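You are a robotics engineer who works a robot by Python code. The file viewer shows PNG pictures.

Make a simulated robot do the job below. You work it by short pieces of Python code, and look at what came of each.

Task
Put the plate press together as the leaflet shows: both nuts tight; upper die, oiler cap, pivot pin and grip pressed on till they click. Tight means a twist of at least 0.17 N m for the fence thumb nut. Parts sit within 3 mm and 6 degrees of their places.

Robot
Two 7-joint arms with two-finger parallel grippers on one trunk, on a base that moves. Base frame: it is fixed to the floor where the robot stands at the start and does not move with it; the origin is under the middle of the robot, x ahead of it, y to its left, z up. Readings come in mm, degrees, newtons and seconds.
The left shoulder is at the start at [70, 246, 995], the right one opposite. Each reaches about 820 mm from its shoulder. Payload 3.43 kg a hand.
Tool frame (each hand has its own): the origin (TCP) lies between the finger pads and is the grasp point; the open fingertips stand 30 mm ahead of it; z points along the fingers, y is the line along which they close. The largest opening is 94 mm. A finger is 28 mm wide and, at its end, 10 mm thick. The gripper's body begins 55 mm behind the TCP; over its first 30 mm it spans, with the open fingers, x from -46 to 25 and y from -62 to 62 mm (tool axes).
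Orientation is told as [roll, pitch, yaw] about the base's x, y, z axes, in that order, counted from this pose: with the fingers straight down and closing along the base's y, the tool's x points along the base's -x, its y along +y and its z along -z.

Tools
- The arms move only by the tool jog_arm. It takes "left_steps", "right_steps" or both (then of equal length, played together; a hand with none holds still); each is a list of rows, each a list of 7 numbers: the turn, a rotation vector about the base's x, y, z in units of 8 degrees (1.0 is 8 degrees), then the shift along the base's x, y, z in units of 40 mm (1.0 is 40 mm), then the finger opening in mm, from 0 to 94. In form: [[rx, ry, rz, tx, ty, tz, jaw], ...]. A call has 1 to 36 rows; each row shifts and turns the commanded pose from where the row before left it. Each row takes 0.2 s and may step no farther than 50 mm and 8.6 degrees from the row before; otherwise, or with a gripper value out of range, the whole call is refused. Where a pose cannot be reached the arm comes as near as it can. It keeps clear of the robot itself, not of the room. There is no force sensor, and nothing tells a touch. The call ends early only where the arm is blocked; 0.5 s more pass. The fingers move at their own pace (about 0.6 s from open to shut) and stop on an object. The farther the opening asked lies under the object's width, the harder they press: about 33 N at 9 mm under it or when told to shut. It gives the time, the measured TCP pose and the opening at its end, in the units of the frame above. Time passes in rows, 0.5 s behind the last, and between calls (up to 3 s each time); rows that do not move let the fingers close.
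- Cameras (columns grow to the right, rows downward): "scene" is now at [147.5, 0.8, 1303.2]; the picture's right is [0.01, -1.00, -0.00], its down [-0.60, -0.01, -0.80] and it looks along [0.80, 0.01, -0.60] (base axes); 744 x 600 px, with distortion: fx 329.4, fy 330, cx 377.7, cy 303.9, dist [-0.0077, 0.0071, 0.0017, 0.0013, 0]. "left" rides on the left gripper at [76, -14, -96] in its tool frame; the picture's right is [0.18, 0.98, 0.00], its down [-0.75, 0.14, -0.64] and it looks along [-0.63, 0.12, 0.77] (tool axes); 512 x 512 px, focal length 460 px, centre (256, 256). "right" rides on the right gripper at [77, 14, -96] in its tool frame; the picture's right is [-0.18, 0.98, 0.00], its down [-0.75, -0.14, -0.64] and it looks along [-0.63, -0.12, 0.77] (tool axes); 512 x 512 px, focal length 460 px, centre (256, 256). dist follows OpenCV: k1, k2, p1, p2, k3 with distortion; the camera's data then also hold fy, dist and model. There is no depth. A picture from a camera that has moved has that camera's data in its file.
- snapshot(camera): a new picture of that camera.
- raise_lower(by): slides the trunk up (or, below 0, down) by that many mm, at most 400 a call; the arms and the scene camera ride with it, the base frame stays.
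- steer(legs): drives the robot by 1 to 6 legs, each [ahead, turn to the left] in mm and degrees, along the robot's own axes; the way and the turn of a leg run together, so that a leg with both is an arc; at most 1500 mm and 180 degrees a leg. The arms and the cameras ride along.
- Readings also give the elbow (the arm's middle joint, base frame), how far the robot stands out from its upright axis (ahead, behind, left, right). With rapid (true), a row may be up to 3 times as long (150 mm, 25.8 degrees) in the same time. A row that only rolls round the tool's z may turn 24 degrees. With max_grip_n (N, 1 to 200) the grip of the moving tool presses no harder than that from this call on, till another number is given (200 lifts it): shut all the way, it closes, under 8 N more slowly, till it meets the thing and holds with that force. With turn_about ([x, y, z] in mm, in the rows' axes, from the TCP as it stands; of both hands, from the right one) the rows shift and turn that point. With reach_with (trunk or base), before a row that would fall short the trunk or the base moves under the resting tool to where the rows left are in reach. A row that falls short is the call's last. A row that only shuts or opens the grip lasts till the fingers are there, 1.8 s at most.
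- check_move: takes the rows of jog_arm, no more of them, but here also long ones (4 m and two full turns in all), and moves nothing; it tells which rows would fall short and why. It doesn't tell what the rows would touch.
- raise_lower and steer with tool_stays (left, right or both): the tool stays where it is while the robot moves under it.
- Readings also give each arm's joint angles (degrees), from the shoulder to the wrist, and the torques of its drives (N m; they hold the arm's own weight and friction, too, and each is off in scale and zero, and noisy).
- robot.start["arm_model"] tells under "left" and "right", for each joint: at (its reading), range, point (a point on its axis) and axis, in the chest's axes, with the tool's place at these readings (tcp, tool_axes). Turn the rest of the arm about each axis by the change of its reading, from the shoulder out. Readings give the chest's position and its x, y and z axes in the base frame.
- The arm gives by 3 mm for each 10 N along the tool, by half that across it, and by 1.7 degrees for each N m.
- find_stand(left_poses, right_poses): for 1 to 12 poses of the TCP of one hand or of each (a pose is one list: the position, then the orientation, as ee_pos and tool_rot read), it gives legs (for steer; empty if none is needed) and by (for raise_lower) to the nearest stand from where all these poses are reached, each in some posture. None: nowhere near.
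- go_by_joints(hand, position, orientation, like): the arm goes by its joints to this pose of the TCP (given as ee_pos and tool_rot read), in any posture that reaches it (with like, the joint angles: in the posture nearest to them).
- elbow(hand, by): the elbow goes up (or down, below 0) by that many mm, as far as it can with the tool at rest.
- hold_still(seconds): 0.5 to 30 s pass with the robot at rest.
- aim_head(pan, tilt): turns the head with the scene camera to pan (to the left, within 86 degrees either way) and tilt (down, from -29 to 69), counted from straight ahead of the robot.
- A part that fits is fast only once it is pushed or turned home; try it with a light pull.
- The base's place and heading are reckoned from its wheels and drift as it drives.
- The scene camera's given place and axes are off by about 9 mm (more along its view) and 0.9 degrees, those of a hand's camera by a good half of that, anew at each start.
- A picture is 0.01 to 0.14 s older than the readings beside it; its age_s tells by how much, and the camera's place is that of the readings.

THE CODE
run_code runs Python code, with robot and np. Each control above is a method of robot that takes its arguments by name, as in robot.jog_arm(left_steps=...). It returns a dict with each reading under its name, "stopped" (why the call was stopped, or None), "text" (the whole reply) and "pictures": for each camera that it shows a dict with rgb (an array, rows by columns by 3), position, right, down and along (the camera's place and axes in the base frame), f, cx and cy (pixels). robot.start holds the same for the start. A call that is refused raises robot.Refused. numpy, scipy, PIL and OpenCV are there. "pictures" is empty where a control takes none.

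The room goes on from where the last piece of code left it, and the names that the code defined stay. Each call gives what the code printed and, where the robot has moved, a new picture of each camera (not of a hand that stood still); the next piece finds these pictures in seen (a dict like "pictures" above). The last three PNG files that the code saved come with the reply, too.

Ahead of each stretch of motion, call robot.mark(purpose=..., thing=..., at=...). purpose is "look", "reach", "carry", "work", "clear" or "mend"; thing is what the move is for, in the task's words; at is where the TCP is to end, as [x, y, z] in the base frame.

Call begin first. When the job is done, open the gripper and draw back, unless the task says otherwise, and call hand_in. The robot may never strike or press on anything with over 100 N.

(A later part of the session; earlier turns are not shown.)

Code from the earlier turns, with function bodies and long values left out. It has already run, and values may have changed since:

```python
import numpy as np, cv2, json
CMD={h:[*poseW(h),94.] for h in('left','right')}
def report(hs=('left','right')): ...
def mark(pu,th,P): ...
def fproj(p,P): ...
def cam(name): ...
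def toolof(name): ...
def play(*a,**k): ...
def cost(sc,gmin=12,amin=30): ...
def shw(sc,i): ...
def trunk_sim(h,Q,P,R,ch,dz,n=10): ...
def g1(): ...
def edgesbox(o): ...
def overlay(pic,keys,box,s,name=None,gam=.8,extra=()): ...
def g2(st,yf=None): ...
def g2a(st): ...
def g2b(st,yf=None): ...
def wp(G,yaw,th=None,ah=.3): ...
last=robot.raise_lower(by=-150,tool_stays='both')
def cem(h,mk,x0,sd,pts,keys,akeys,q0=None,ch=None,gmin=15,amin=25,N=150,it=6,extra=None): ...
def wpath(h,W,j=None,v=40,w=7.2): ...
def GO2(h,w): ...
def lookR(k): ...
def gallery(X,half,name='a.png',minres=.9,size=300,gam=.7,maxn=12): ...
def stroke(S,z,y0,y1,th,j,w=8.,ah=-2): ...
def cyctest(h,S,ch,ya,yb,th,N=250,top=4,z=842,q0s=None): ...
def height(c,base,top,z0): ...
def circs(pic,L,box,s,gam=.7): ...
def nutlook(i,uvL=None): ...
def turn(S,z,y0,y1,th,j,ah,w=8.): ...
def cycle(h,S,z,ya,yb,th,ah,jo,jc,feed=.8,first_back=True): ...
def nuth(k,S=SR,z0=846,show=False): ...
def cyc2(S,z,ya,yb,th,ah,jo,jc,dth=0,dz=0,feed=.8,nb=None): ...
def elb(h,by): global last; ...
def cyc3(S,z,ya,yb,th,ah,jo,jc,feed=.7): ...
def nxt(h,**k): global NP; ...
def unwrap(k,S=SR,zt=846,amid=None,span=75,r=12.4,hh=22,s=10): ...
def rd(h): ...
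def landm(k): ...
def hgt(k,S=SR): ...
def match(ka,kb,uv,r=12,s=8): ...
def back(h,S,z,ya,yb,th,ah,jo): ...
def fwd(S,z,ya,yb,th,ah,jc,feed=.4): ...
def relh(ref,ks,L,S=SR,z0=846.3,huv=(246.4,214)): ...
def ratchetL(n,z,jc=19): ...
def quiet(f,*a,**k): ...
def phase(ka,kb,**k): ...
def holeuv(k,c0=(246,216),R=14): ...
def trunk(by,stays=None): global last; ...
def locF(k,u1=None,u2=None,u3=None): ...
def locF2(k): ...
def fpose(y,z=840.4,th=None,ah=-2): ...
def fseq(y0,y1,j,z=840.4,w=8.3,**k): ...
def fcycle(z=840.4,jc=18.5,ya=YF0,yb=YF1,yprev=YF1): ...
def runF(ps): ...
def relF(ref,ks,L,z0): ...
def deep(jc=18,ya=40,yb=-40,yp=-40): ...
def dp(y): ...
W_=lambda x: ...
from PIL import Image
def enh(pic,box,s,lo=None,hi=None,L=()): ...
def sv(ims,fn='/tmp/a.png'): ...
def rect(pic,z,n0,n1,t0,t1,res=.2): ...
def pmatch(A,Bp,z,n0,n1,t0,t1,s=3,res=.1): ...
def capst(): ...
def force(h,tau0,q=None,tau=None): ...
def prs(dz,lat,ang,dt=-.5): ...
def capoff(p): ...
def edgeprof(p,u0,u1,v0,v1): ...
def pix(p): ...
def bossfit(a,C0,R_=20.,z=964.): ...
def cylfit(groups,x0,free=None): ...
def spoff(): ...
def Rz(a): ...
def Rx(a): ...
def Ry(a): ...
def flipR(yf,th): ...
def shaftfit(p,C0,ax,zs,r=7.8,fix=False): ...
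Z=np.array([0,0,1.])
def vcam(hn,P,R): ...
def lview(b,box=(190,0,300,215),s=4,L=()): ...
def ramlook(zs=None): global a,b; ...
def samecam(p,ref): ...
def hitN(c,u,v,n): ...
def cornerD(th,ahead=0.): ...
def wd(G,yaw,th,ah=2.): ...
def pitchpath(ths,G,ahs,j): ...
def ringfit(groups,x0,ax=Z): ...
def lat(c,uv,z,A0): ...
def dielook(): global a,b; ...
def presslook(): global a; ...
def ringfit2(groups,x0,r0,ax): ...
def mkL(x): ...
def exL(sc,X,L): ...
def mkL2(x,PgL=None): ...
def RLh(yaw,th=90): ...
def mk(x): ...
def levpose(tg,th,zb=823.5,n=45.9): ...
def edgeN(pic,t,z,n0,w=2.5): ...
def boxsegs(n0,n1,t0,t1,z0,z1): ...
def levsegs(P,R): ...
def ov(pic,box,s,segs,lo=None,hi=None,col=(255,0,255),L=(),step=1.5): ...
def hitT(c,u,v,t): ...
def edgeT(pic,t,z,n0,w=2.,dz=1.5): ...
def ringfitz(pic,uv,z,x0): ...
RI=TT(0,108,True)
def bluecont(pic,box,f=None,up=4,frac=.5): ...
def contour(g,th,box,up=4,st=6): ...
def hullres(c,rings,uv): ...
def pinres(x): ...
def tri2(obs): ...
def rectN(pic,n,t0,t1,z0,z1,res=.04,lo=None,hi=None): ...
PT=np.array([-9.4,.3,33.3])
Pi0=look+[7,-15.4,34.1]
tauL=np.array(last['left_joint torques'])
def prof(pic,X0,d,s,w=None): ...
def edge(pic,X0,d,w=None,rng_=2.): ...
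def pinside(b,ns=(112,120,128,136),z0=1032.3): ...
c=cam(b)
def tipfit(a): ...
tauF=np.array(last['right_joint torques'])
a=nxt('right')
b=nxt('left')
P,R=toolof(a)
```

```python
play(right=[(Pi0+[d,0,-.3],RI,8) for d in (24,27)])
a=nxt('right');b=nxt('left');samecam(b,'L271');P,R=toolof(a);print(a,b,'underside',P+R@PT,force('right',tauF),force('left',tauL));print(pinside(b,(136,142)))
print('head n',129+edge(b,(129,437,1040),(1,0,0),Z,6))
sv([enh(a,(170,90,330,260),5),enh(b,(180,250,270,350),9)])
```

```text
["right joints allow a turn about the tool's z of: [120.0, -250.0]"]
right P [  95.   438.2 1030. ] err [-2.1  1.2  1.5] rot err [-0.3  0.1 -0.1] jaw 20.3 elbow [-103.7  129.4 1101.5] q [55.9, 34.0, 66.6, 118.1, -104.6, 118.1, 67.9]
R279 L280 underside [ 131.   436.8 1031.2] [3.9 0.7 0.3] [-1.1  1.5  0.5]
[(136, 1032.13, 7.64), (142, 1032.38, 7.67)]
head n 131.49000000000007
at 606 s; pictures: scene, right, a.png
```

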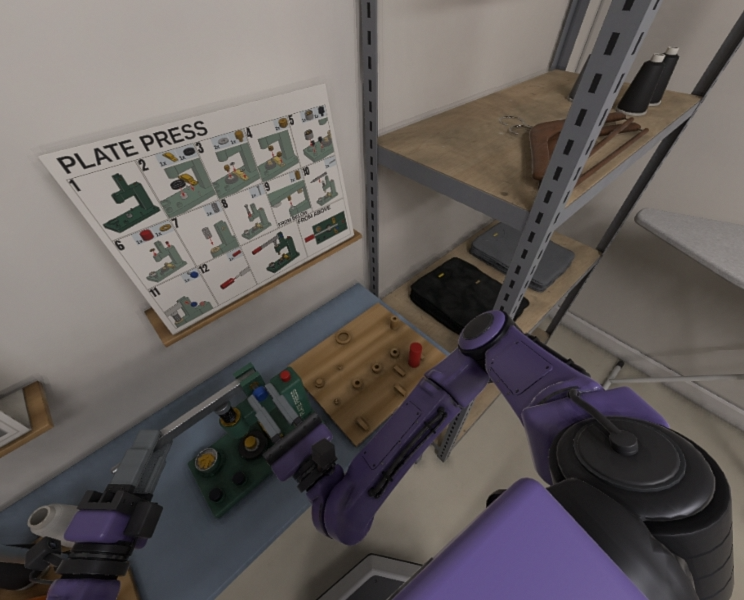

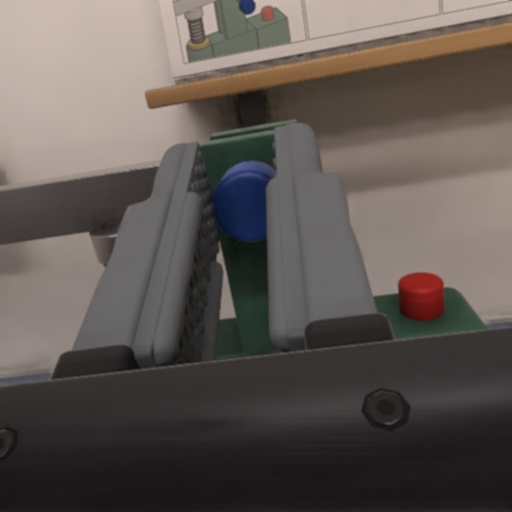

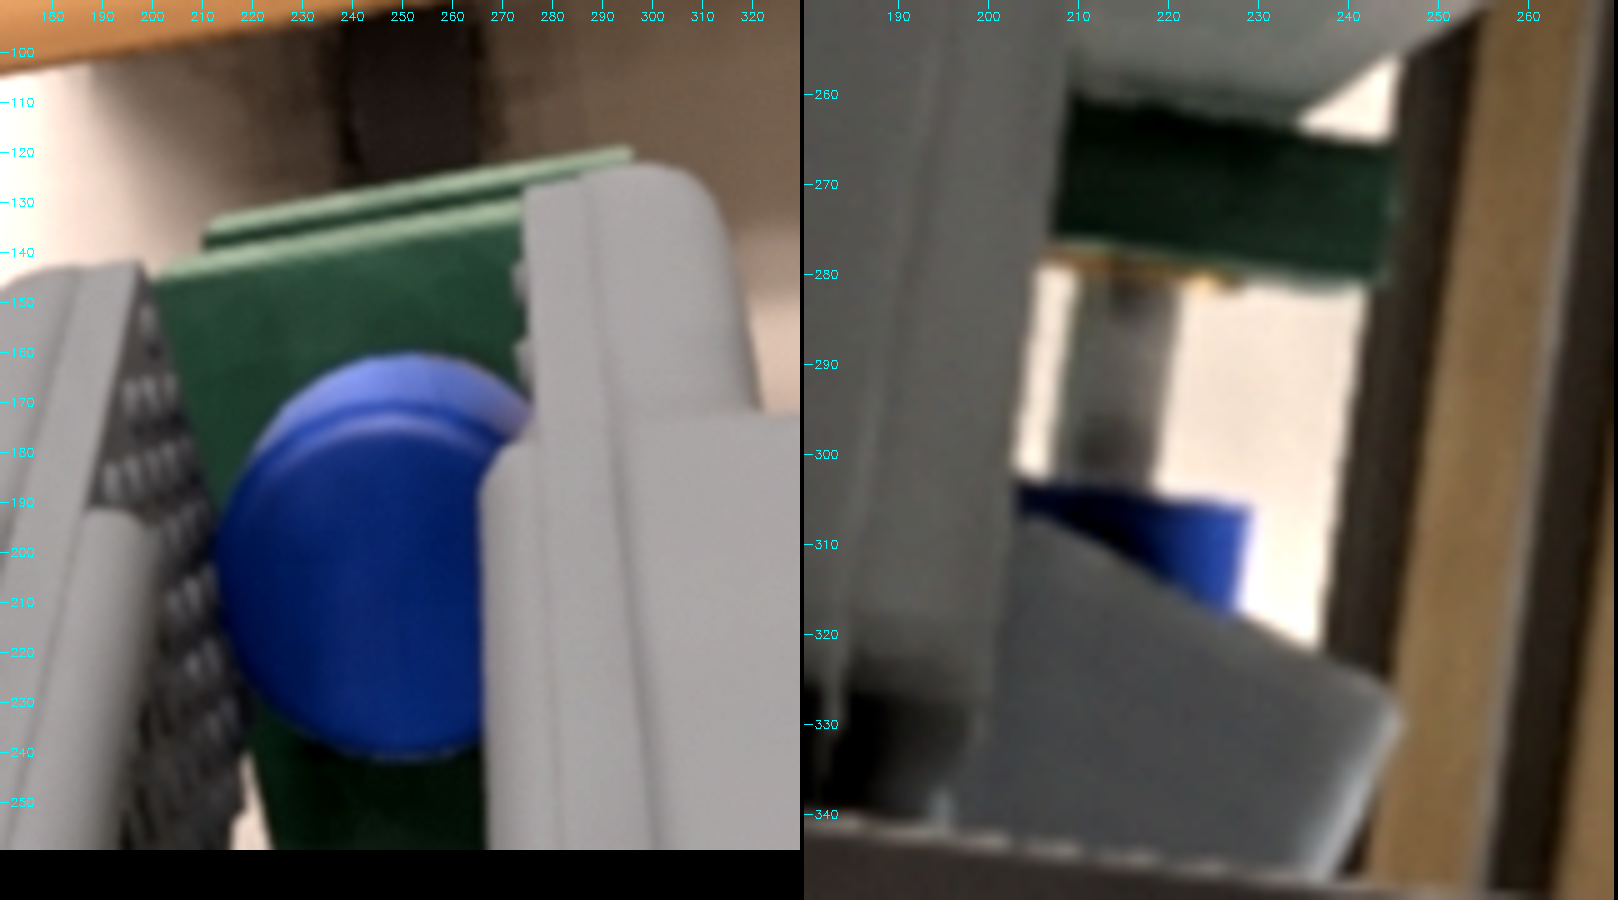

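```python
play(right=[(Pi0+[d,0,.1],RI,8) for d in (31,35,38)])
def pinstate():
    a=nxt('right');b=nxt('left');samecam(b,'L271');P,R=toolof(a);print(a,b,'underside',P+R@PT,force('right',tauF),force('left',tauL),'CMD',CMD['right'][0]-Pi0)
    sv([enh(a,(170,90,330,260),5),enh(b,(195,255,255,320),14)]);return a,b
a,b=pinstate();print('head n',141+edge(b,(141,437,1041.5),(1,0,0),Z*.5,4))
```

```text
["right joints allow a turn about the tool's z of: [100.0, -250.0]"]
right P [ 103.8  438.3 1030.7] err [-4.4  1.3  1.8] rot err [-0.2  0.  -0.3] jaw 20.3 elbow [-101.4  133.9 1104.4] q [56.9, 33.3, 66.7, 116.8, -102.9, 117.6, 69.0]
R281 L282 underside [ 137.5  436.7 1032. ] [8.8 2.4 1.5] [-0.4  0.   1.1] CMD [38.   0.   0.1]
head n 140.17999999999998
at 607 s; pictures: scene, right, a.png
```

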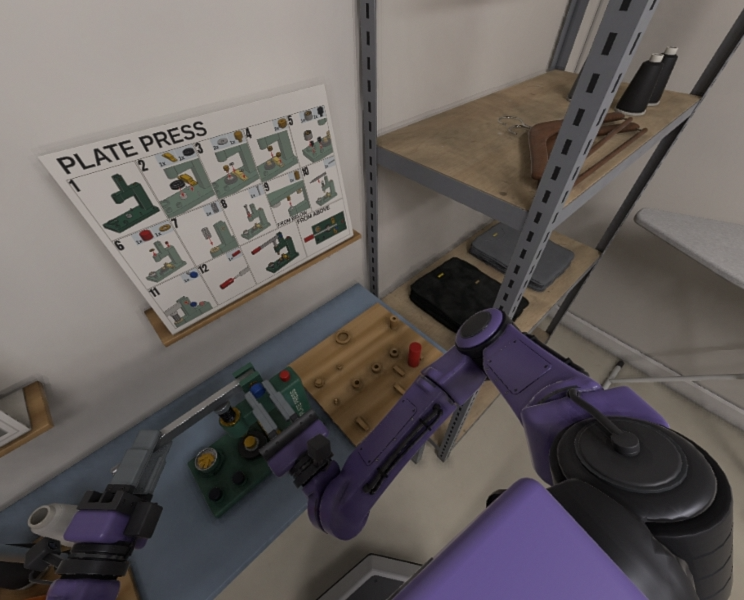

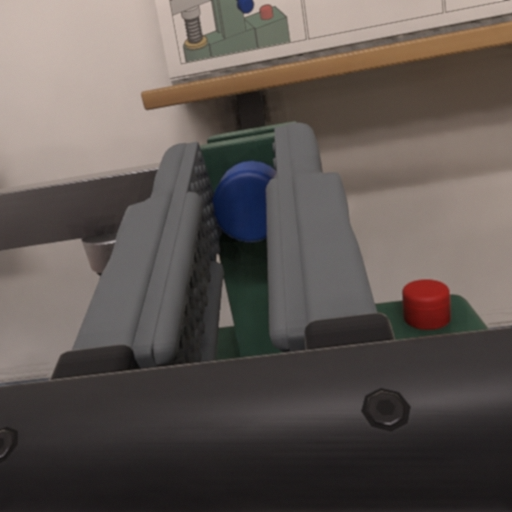

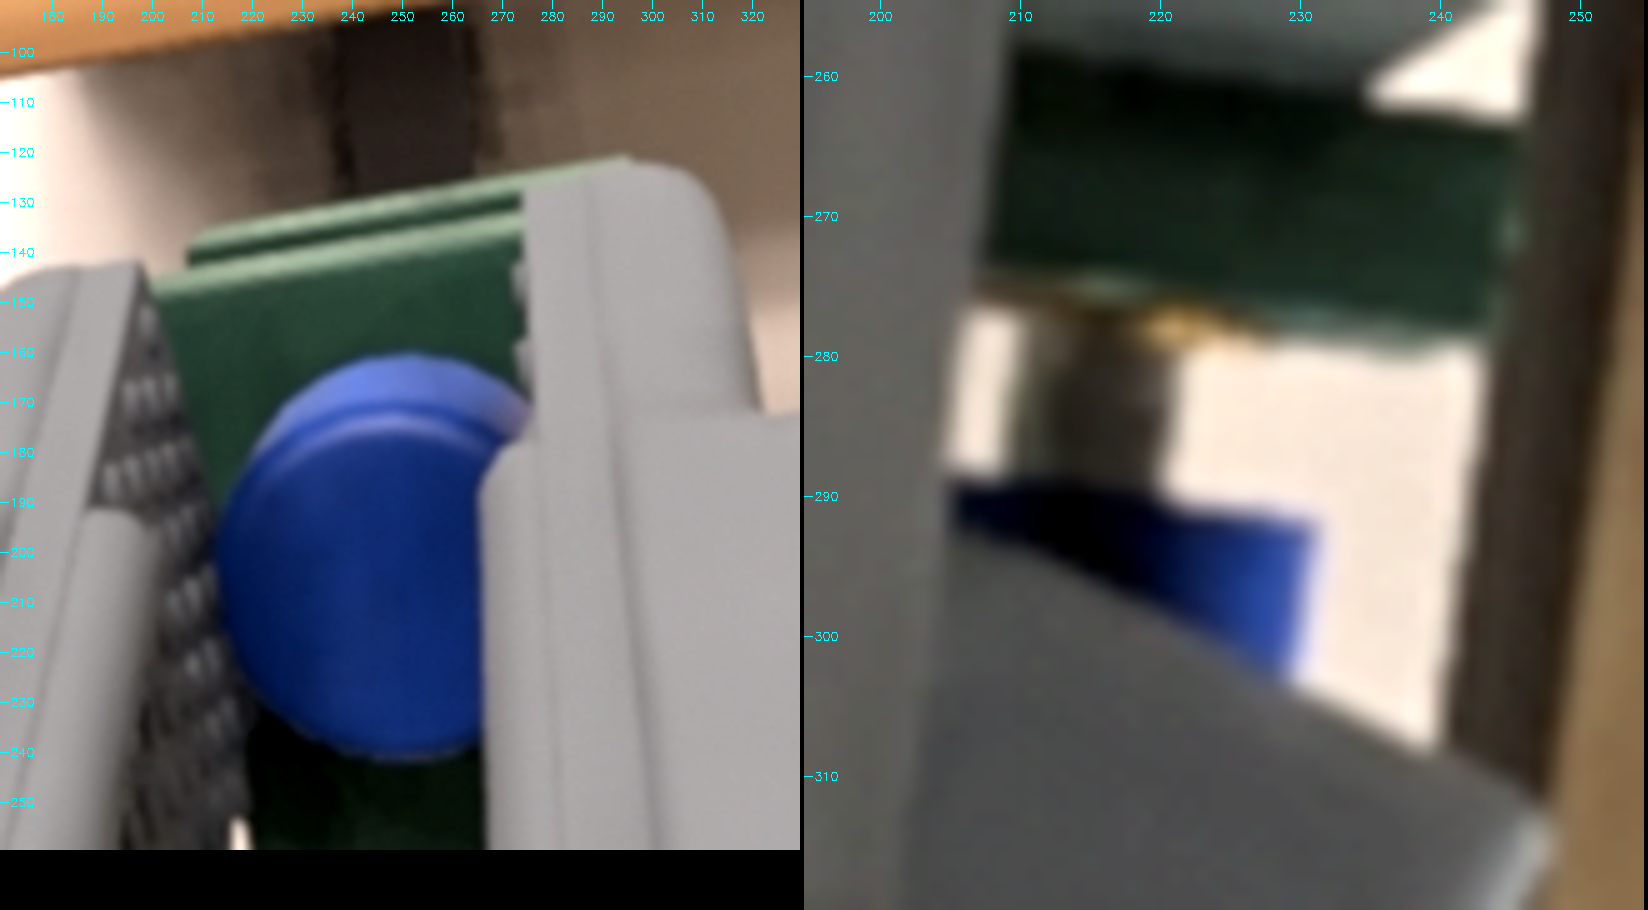

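```python
def shift(p1,p2,box):
    x0,y0,x1,y1=box;A_=cv2.cvtColor(cam(p1)['rgb'].astype(np.float32),cv2.COLOR_RGB2GRAY);B_=cv2.cvtColor(cam(p2)['rgb'].astype(np.float32),cv2.COLOR_RGB2GRAY)
    yy,xx=np.mgrid[y0:y1,x0:x1].astype(np.float32);a_=A_[y0:y1,x0:x1]
    def f(x):
        return (cv2.remap(B_,xx+np.float32(x[0]),yy+np.float32(x[1]),cv2.INTER_CUBIC)*x[2]+x[3]-a_).ravel()
    best=min(((np.std(f([dx,dy,1,0])),dx,dy) for dx in np.arange(-6,6.1,.25) for dy in np.arange(-6,6.1,.25)))
    return best[1:],round(best[0],1)
for nm,bx_ in dict(leaflet=(330,20,460,120),bracket=(195,85,260,125),boss=(0,165,112,275),tray=(0,275,60,320),tang=(250,115,320,180),shelf=(400,180,510,330),cheek=(230,255,248,284)).items():
    print(nm,[shift('L274',k,bx_) for k in('L278','L280','L282')])
report(('left',))
Image.fromarray(np.hstack([np.clip(128+3*(cam('L282')['rgb'].astype(float)-cam('L274')['rgb']),0,255).astype(np.uint8),cam('L282')['rgb']])).resize((1536,768)).save('/tmp/a.png')
```

```text
leaflet [((np.float64(0.25), np.float64(-0.5)), np.float32(5.8)), ((np.float64(-0.75), np.float64(-1.25)), np.float32(4.6)), ((np.float64(-0.5), np.float64(-3.5)), np.float32(7.1))]
bracket [((np.float64(0.25), np.float64(0.0)), np.float32(1.8)), ((np.float64(-1.0), np.float64(-1.25)), np.float32(2.7)), ((np.float64(-0.5), np.float64(-2.0)), np.float32(3.3))]
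boss [((np.float64(0.0), np.float64(-0.25)), np.float32(2.7)), ((np.float64(-0.5), np.float64(-1.0)), np.float32(4.8)), ((np.float64(-0.5), np.float64(-3.25)), np.float32(5.6))]
tray [((np.float64(0.25), np.float64(0.25)), np.float32(2.7)), ((np.float64(-0.5), np.float64(-1.75)), np.float32(9.1)), ((np.float64(-0.25), np.float64(-1.75)), np.float32(4.9))]
tang [((np.float64(0.0), np.float64(0.25)), np.float32(3.2)), ((np.float64(0.0), np.float64(0.5)), np.float32(8.6)), ((np.float64(-0.25), np.float64(2.0)), np.float32(11.8))]
shelf [((np.float64(0.75), np.float64(0.0)), np.float32(1.6)), ((np.float64(-1.25), np.float64(-1.25)), np.float32(2.3)), ((np.float64(0.0), np.float64(-2.0)), np.float32(2.8))]
cheek [((np.float64(0.5), np.float64(-0.25)), np.float32(4.8)), ((np.float64(-1.0), np.float64(-1.0)), np.float32(4.9)), ((np.float64(0.25), np.float64(-3.0)), np.float32(7.6))]
left P [ 150.2  607.6 1033.8] err [-1.3  0.1 -1. ] rot err [-0.1 -0.   0.1] jaw 26.3 elbow [  10.2  975.  1276.6] q [104.4, 51.9, 26.9, 129.5, 137.7, -73.1, 72.6]
at 607 s; pictures: a.png
```

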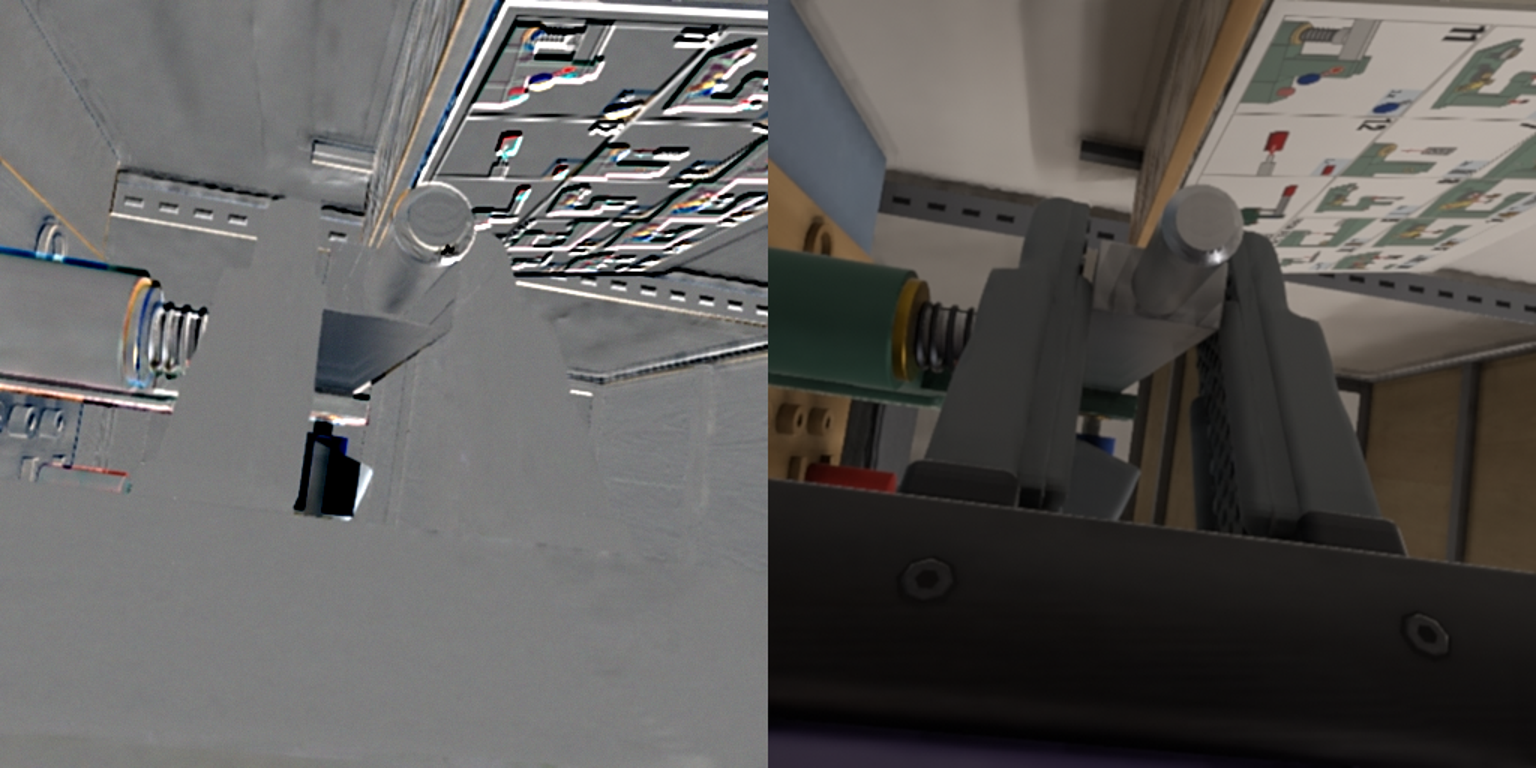

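```python
play(right=[(Pi0+[d,0,-.2],RI,8) for d in (41,44)])
a,b=pinstate()
```

```text
["right joints allow a turn about the tool's z of: [100.0, -250.0]"]
right P [ 109.9  437.3 1031. ] err [-4.3  0.3  2.4] rot err [-0.3  0.1 -0.1] jaw 20.3 elbow [ -97.5  132.1 1107.4] q [57.9, 33.1, 66.5, 116.0, -101.4, 116.7, 70.3]
R283 L284 underside [ 144.8  436.  1031.8] [10.4  2.3  1.9] [-0.2 -0.8  0.3] CMD [44.   0.  -0.2]
at 608 s; pictures: scene, right, a.png
```

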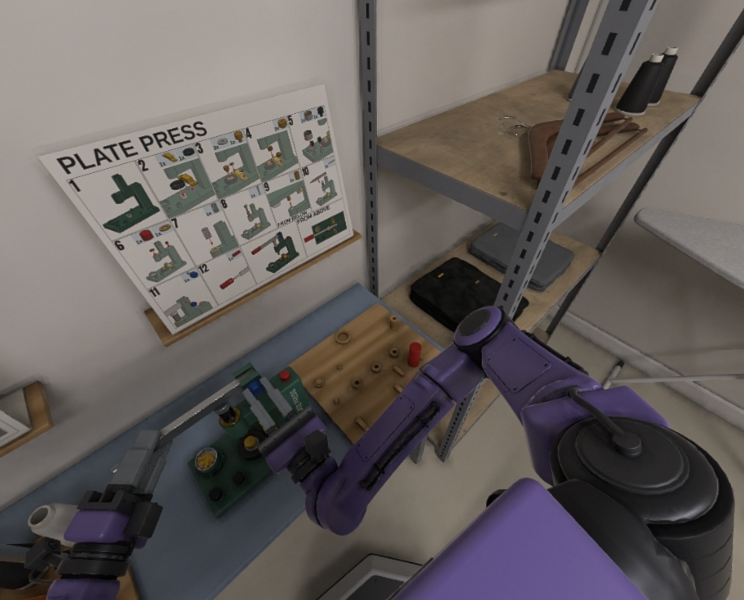

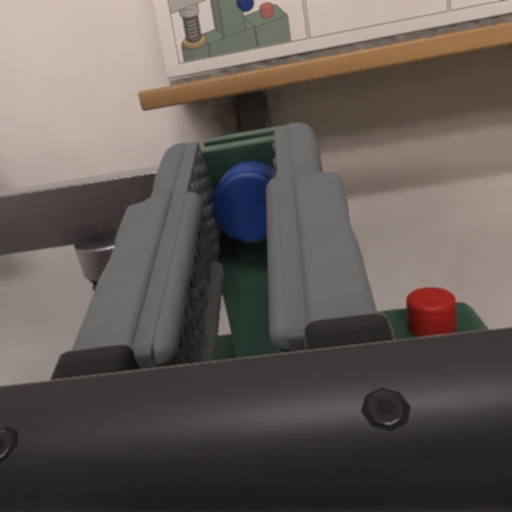

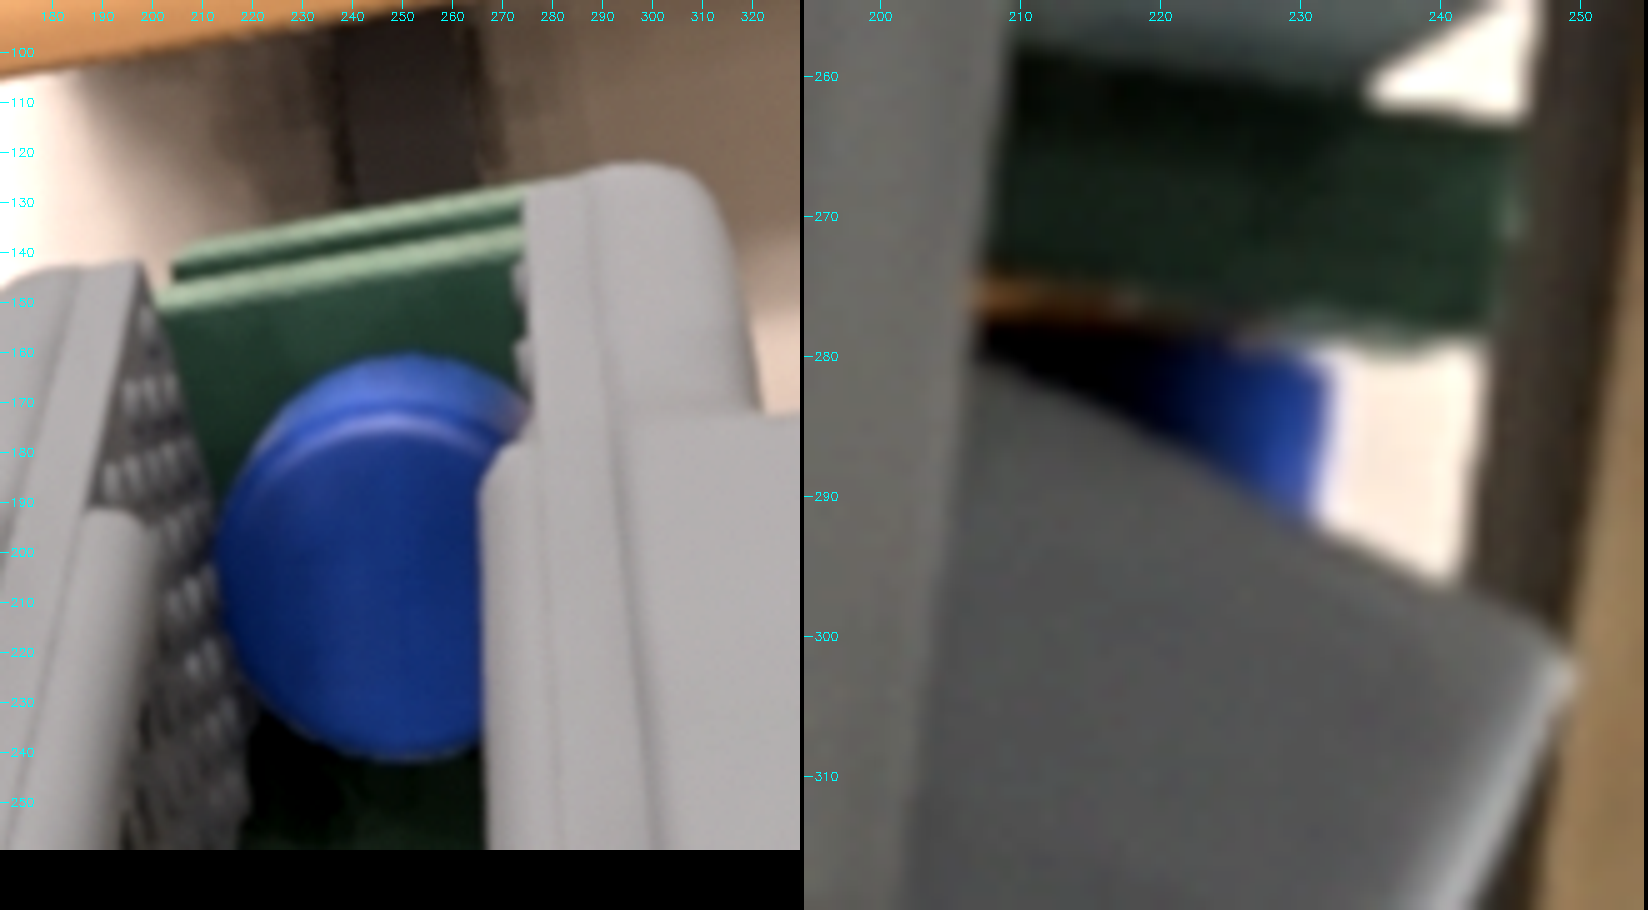

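```python
play(right=[(Pi0+[d,0,-.2],RI,8) for d in (47,50,52,52)])
a,b=pinstate()
```

```text
["right joints allow a turn about the tool's z of: [100.0, -250.0]"]
right P [ 110.   437.3 1031. ] err [-12.2   0.2   2.4] rot err [-0.3  0.1  0.1] jaw 20.3 elbow [ -95.8  134.5 1107.5] q [58.4, 32.9, 66.3, 115.7, -100.7, 116.4, 71.0]
R285 L286 underside [ 145.   436.5 1032.1] [20.7  1.   6.1] [-0.8 -1.2  1.5] CMD [52.   0.  -0.2]
at 609 s; pictures: scene, a.png
```

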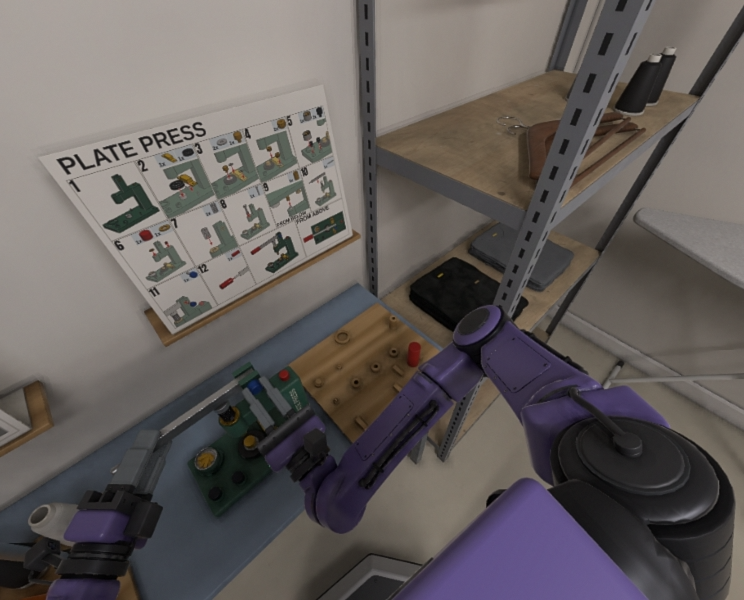

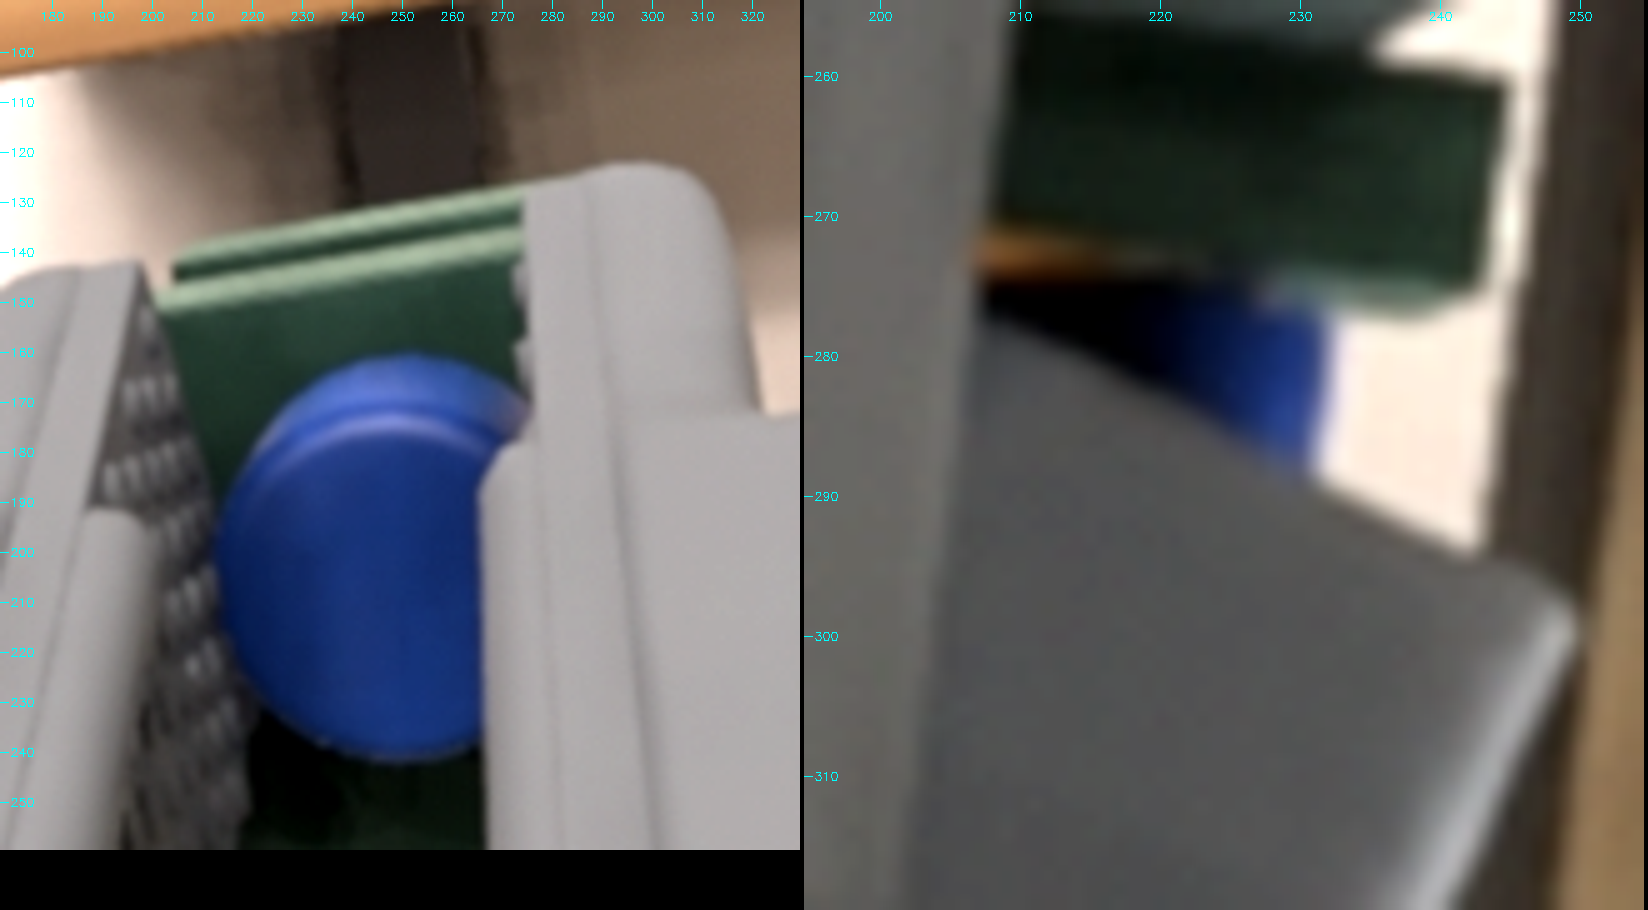

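```python
play(right=[(Pi0+[d,0,-.4],RI,8) for d in (55,57.5,57.5)])
a,b=pinstate();aP,bP=a,b
Image.open('/tmp/a.png').save('/tmp/b.png')
play(right=[(Pi0+[d,0,-.2],RI,8) for d in (50,43,38,35,34,34)])
a,b=pinstate()
```

```text
["right joints allow a turn about the tool's z of: [100.0, -250.0]"]
right P [ 114.   437.4 1030.9] err [-13.7   0.4   2.5] rot err [-0.3  0.3 -0. ] jaw 20.3 elbow [ -92.4  134.4 1111.5] q [58.8, 32.6, 66.3, 115.1, -99.8, 116.1, 71.4]
R287 L288 underside [ 148.5  436.  1032. ] [26.6  2.5  5.8] [-0.4 -2.   1.2] CMD [57.5  0.  -0.4]
["right joints allow a turn about the tool's z of: [110.0, -250.0]"]
right P [ 110.   437.3 1031.8] err [5.8 0.2 3.2] rot err [-0.4  0.3  0.1] jaw 20.6 elbow [ -96.6  128.8 1108.1] q [58.0, 33.3, 66.2, 116.8, -102.0, 117.3, 69.7]
R289 L290 underside [ 144.7  436.3 1032.6] [-8.1 -2.6  0.5] [-2.5  2.8  0.2] CMD [34.   0.  -0.2]
at 611 s; pictures: scene, left, b.png, a.png
```

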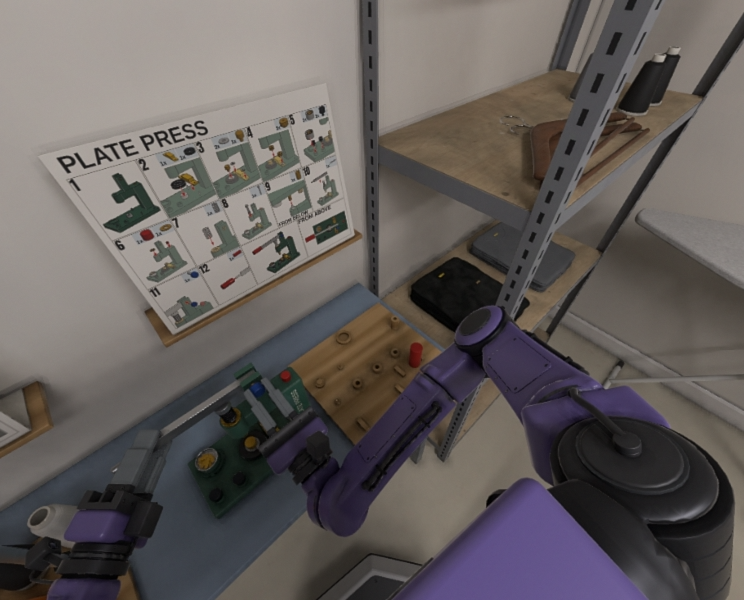

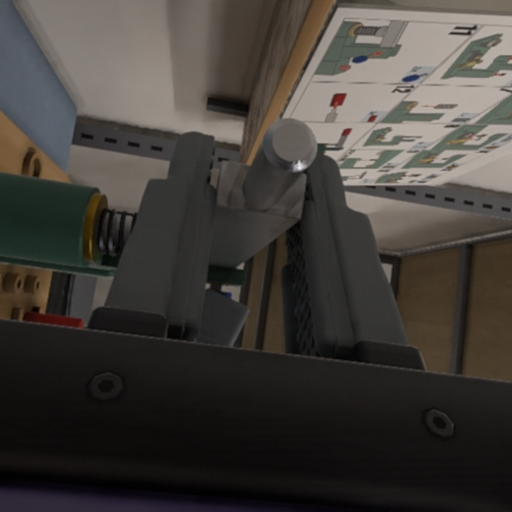

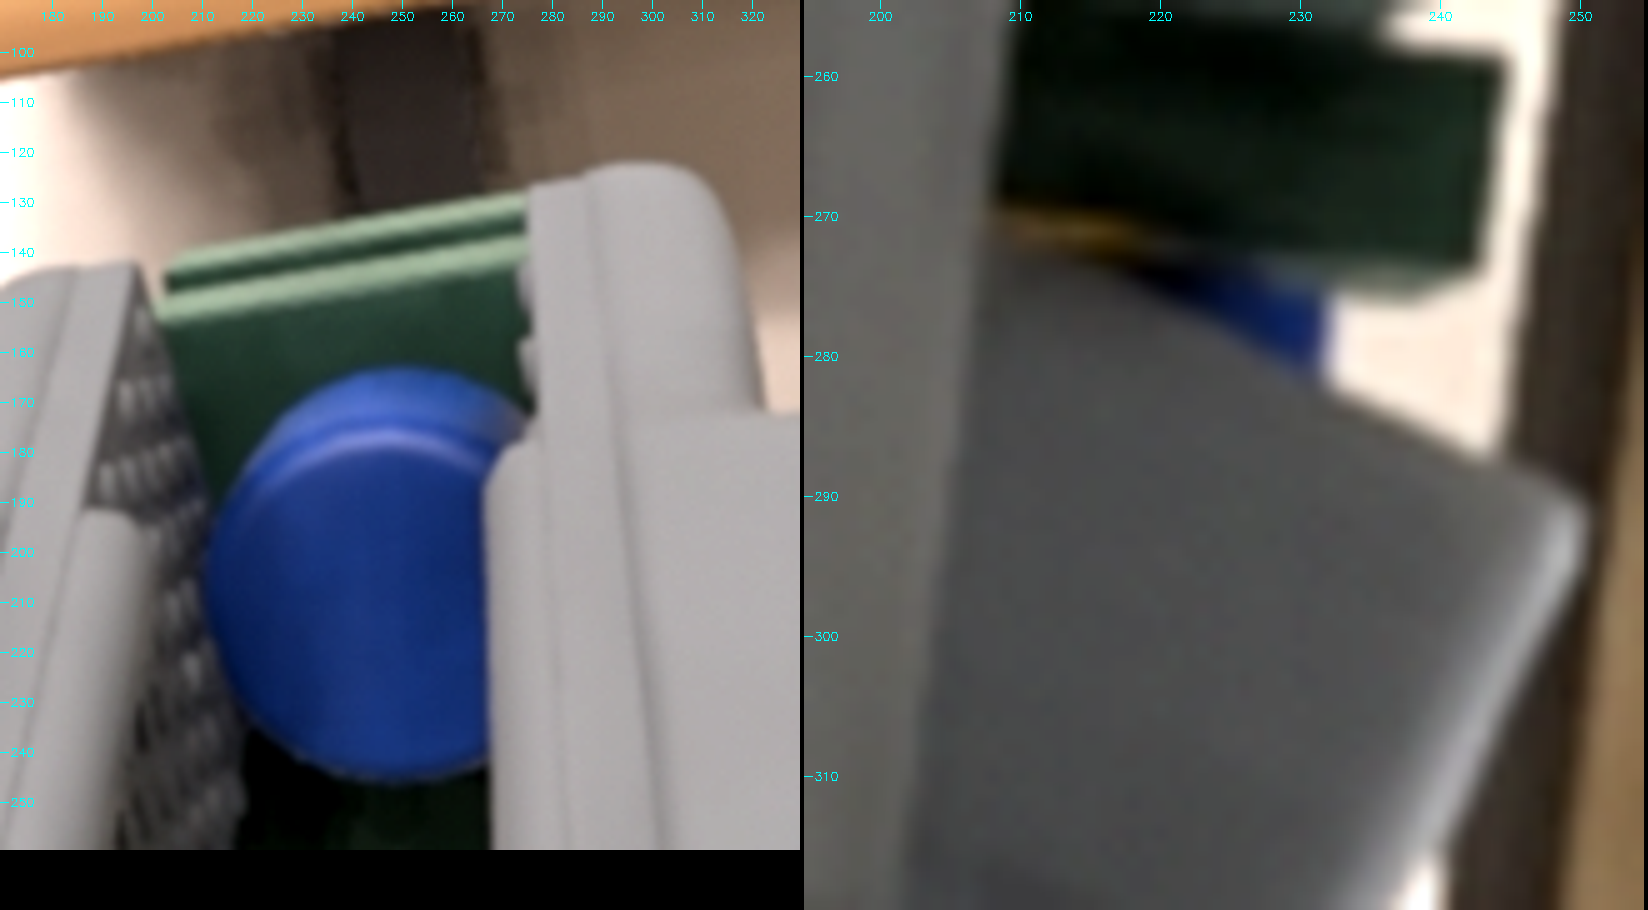

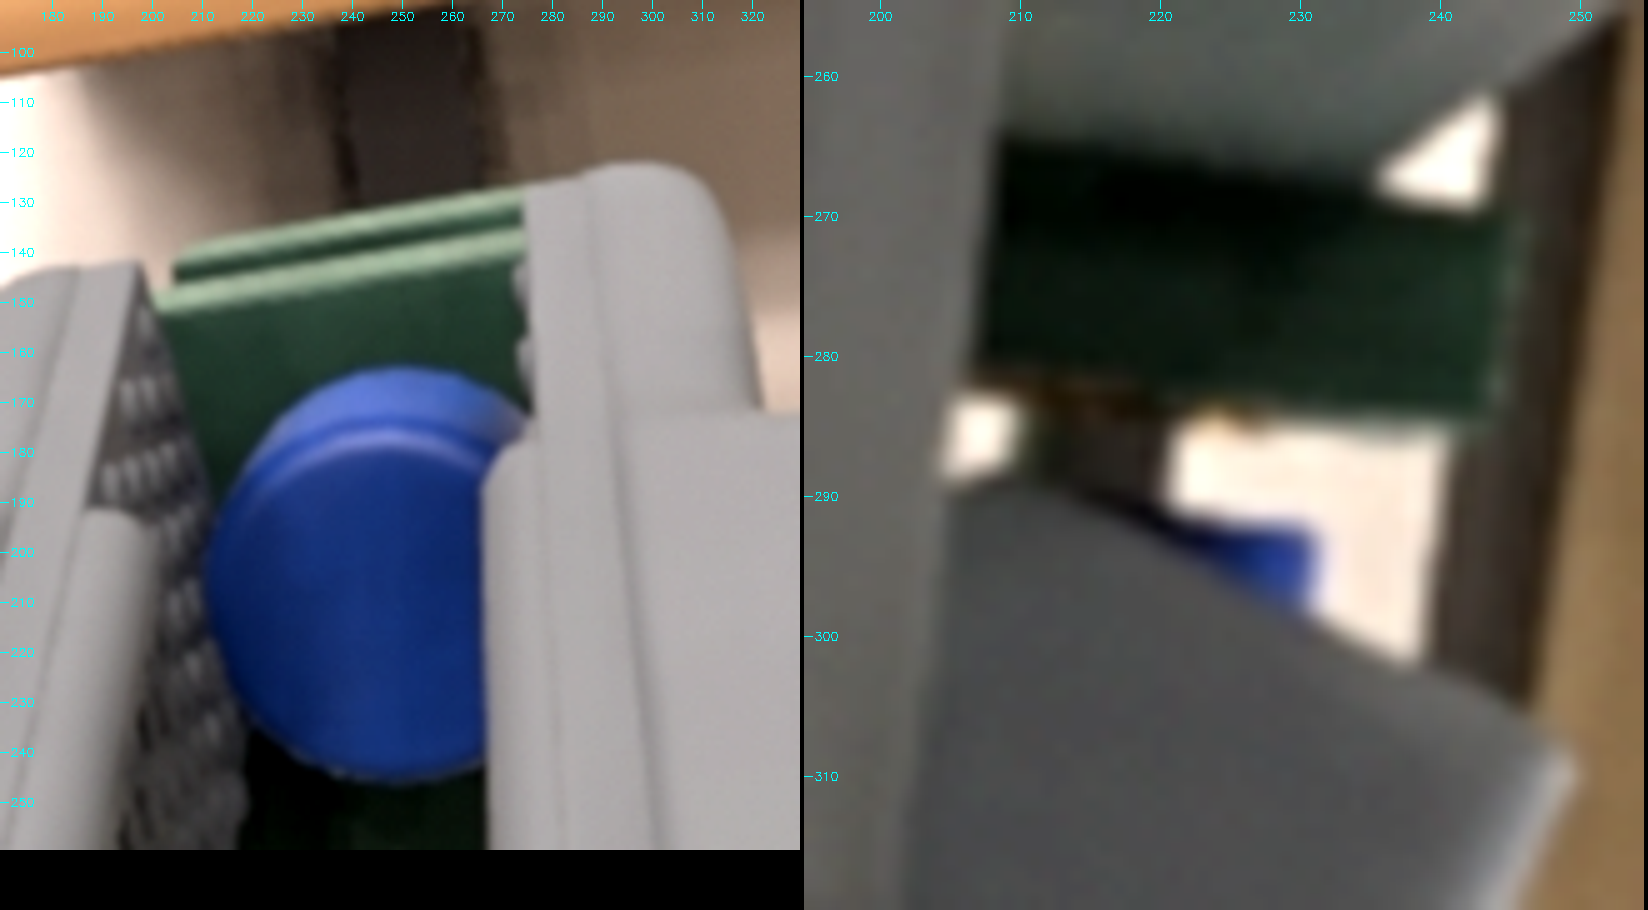

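```python
mark('mend','pivot pin',Pi0+[4,0,0])
play(right=[(Pi0+[d,0,-.3],RI,8) for d in (29,22,14,8,4.5)])
def pinstate(box=(190,255,260,345),s=10):
    a=nxt('right');b=nxt('left');samecam(b,'L271');P,R=toolof(a);print(a,b,'underside',P+R@PT,force('right',tauF),force('left',tauL),'CMD',CMD['right'][0]-Pi0)
    sv([enh(a,(170,90,330,260),5),enh(b,box,s)]);return a,b
a,b=pinstate();print(pinside(b,(116,124,132,138)));print('tip n',143+edge(b,(143,437,1032.5),(1,0,0),Z,3),'face n',146+edge(b,(146,419.5,1045),(1,0,0),Z))
print([shift('L274',b,bx_) for bx_ in((230,255,248,284),(250,115,320,180))]);print(shift('R273',a,(380,240,460,320)),shift('R275',a,(380,240,460,320)))
```

```text
["right joints allow a turn about the tool's z of: [110.0, -250.0]"]
right P [  75.1  438.2 1029.9] err [0.5 1.2 1.4] rot err [-0.4  0.1  0.3] jaw 20.6 elbow [-112.8  125.6 1097.2] q [54.3, 35.1, 65.5, 120.7, -108.4, 120.2, 65.1]
R291 L292 underside [ 109.6  437.2 1030.3] [-3.2 -4.   0.9] [-0.5  0.6  0.6] CMD [ 4.5  0.  -0.3]
[(116, 1031.41, 9.74), (124, 1031.42, 9.89), (132, 1031.47, 9.98), (138, 1032.43, 7.7)]
tip n 141.89 face n 147.39000000000001
[((np.float64(0.5), np.float64(-0.5)), np.float32(5.2)), ((np.float64(0.0), np.float64(-0.25)), np.float32(3.5))]
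((np.float64(1.5), np.float64(3.0)), np.float32(4.4)) ((np.float64(-3.5), np.float64(-5.25)), np.float32(4.0))
at 612 s; pictures: scene, right, a.png
```

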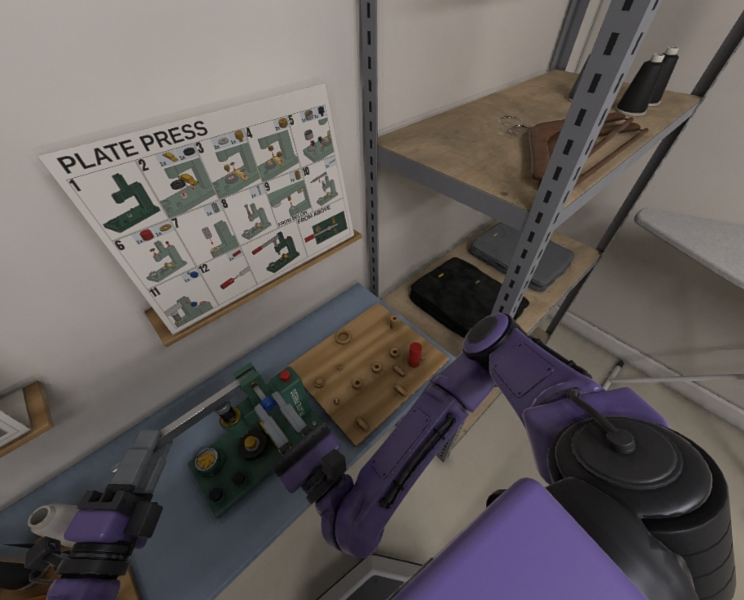

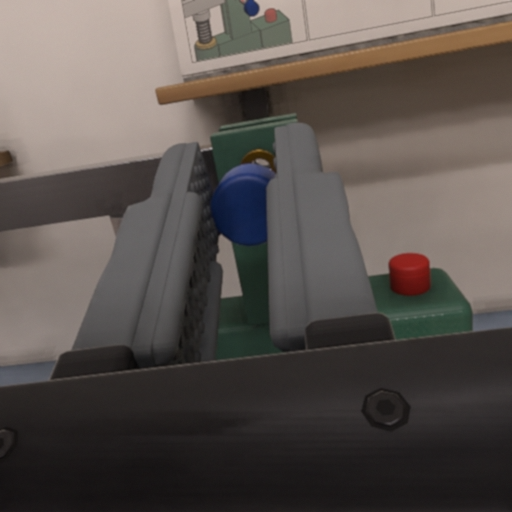

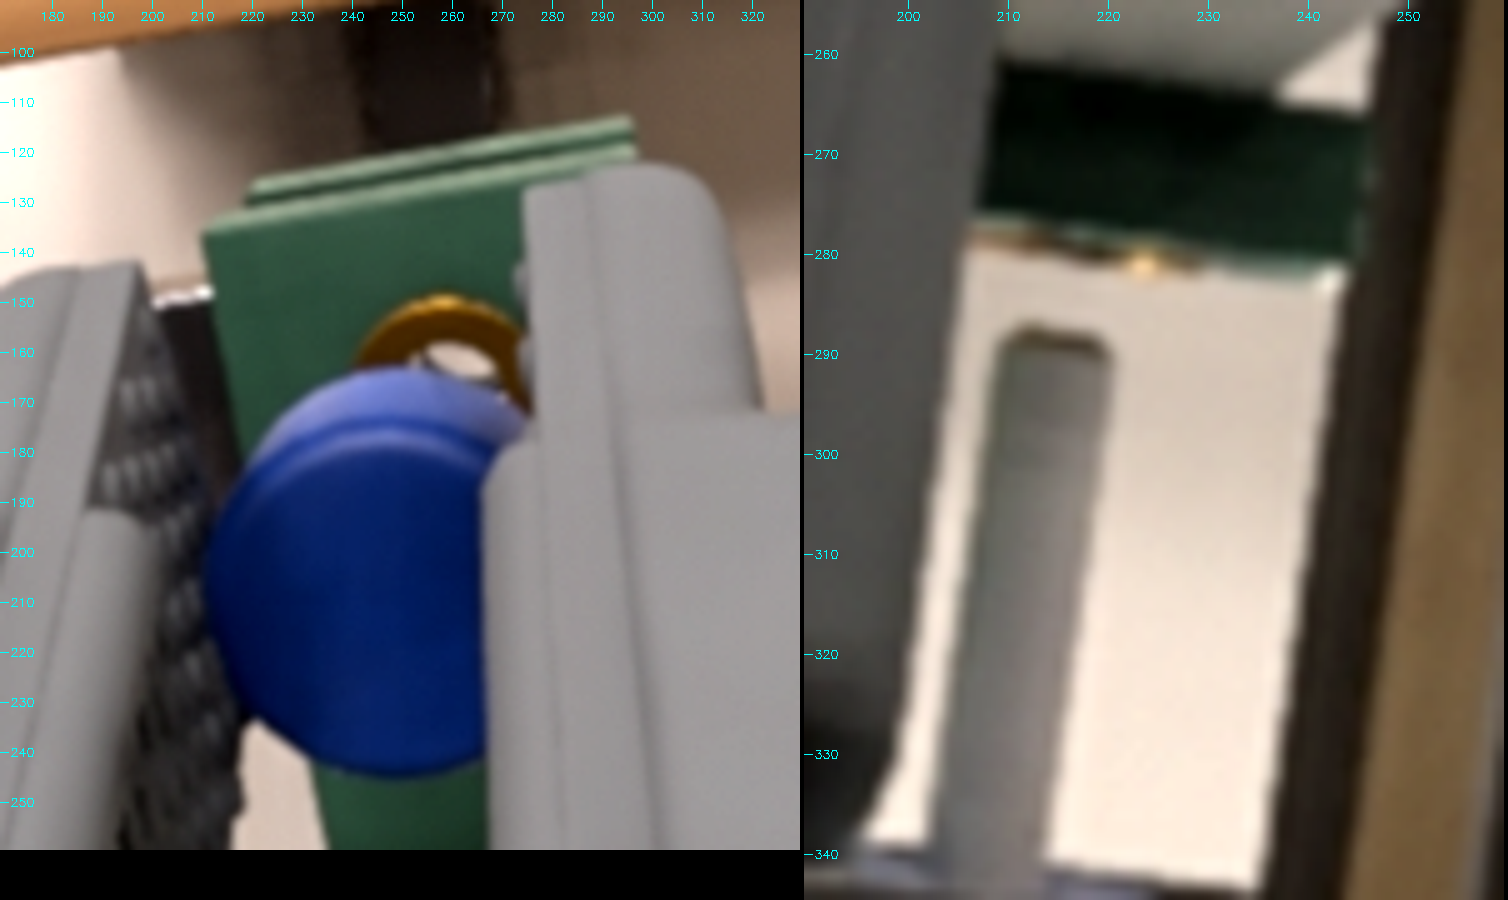

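```python
mark('mend','pivot pin',Pi0+[41,0,0])
play(right=[(Pi0+[d,0,.3],RI,8) for d in (8,12,16,20,24,29,34,38,41)])
a,b=pinstate((195,255,255,320),14)
```

```text
["right joints allow a turn about the tool's z of: [100.0, -250.0]"]
right P [ 106.9  437.9 1031.9] err [-4.3  0.9  2.8] rot err [-0.3  0.2 -0. ] jaw 20.7 elbow [ -97.2  127.  1109.1] q [57.9, 33.4, 66.4, 116.8, -101.6, 116.8, 69.9]
R293 L294 underside [ 141.3  435.7 1032.4] [ 9.  -0.2  4.4] [ 0.1 -0.3 -0.1] CMD [41.   0.   0.3]
at 614 s; pictures: scene, right, a.png
```

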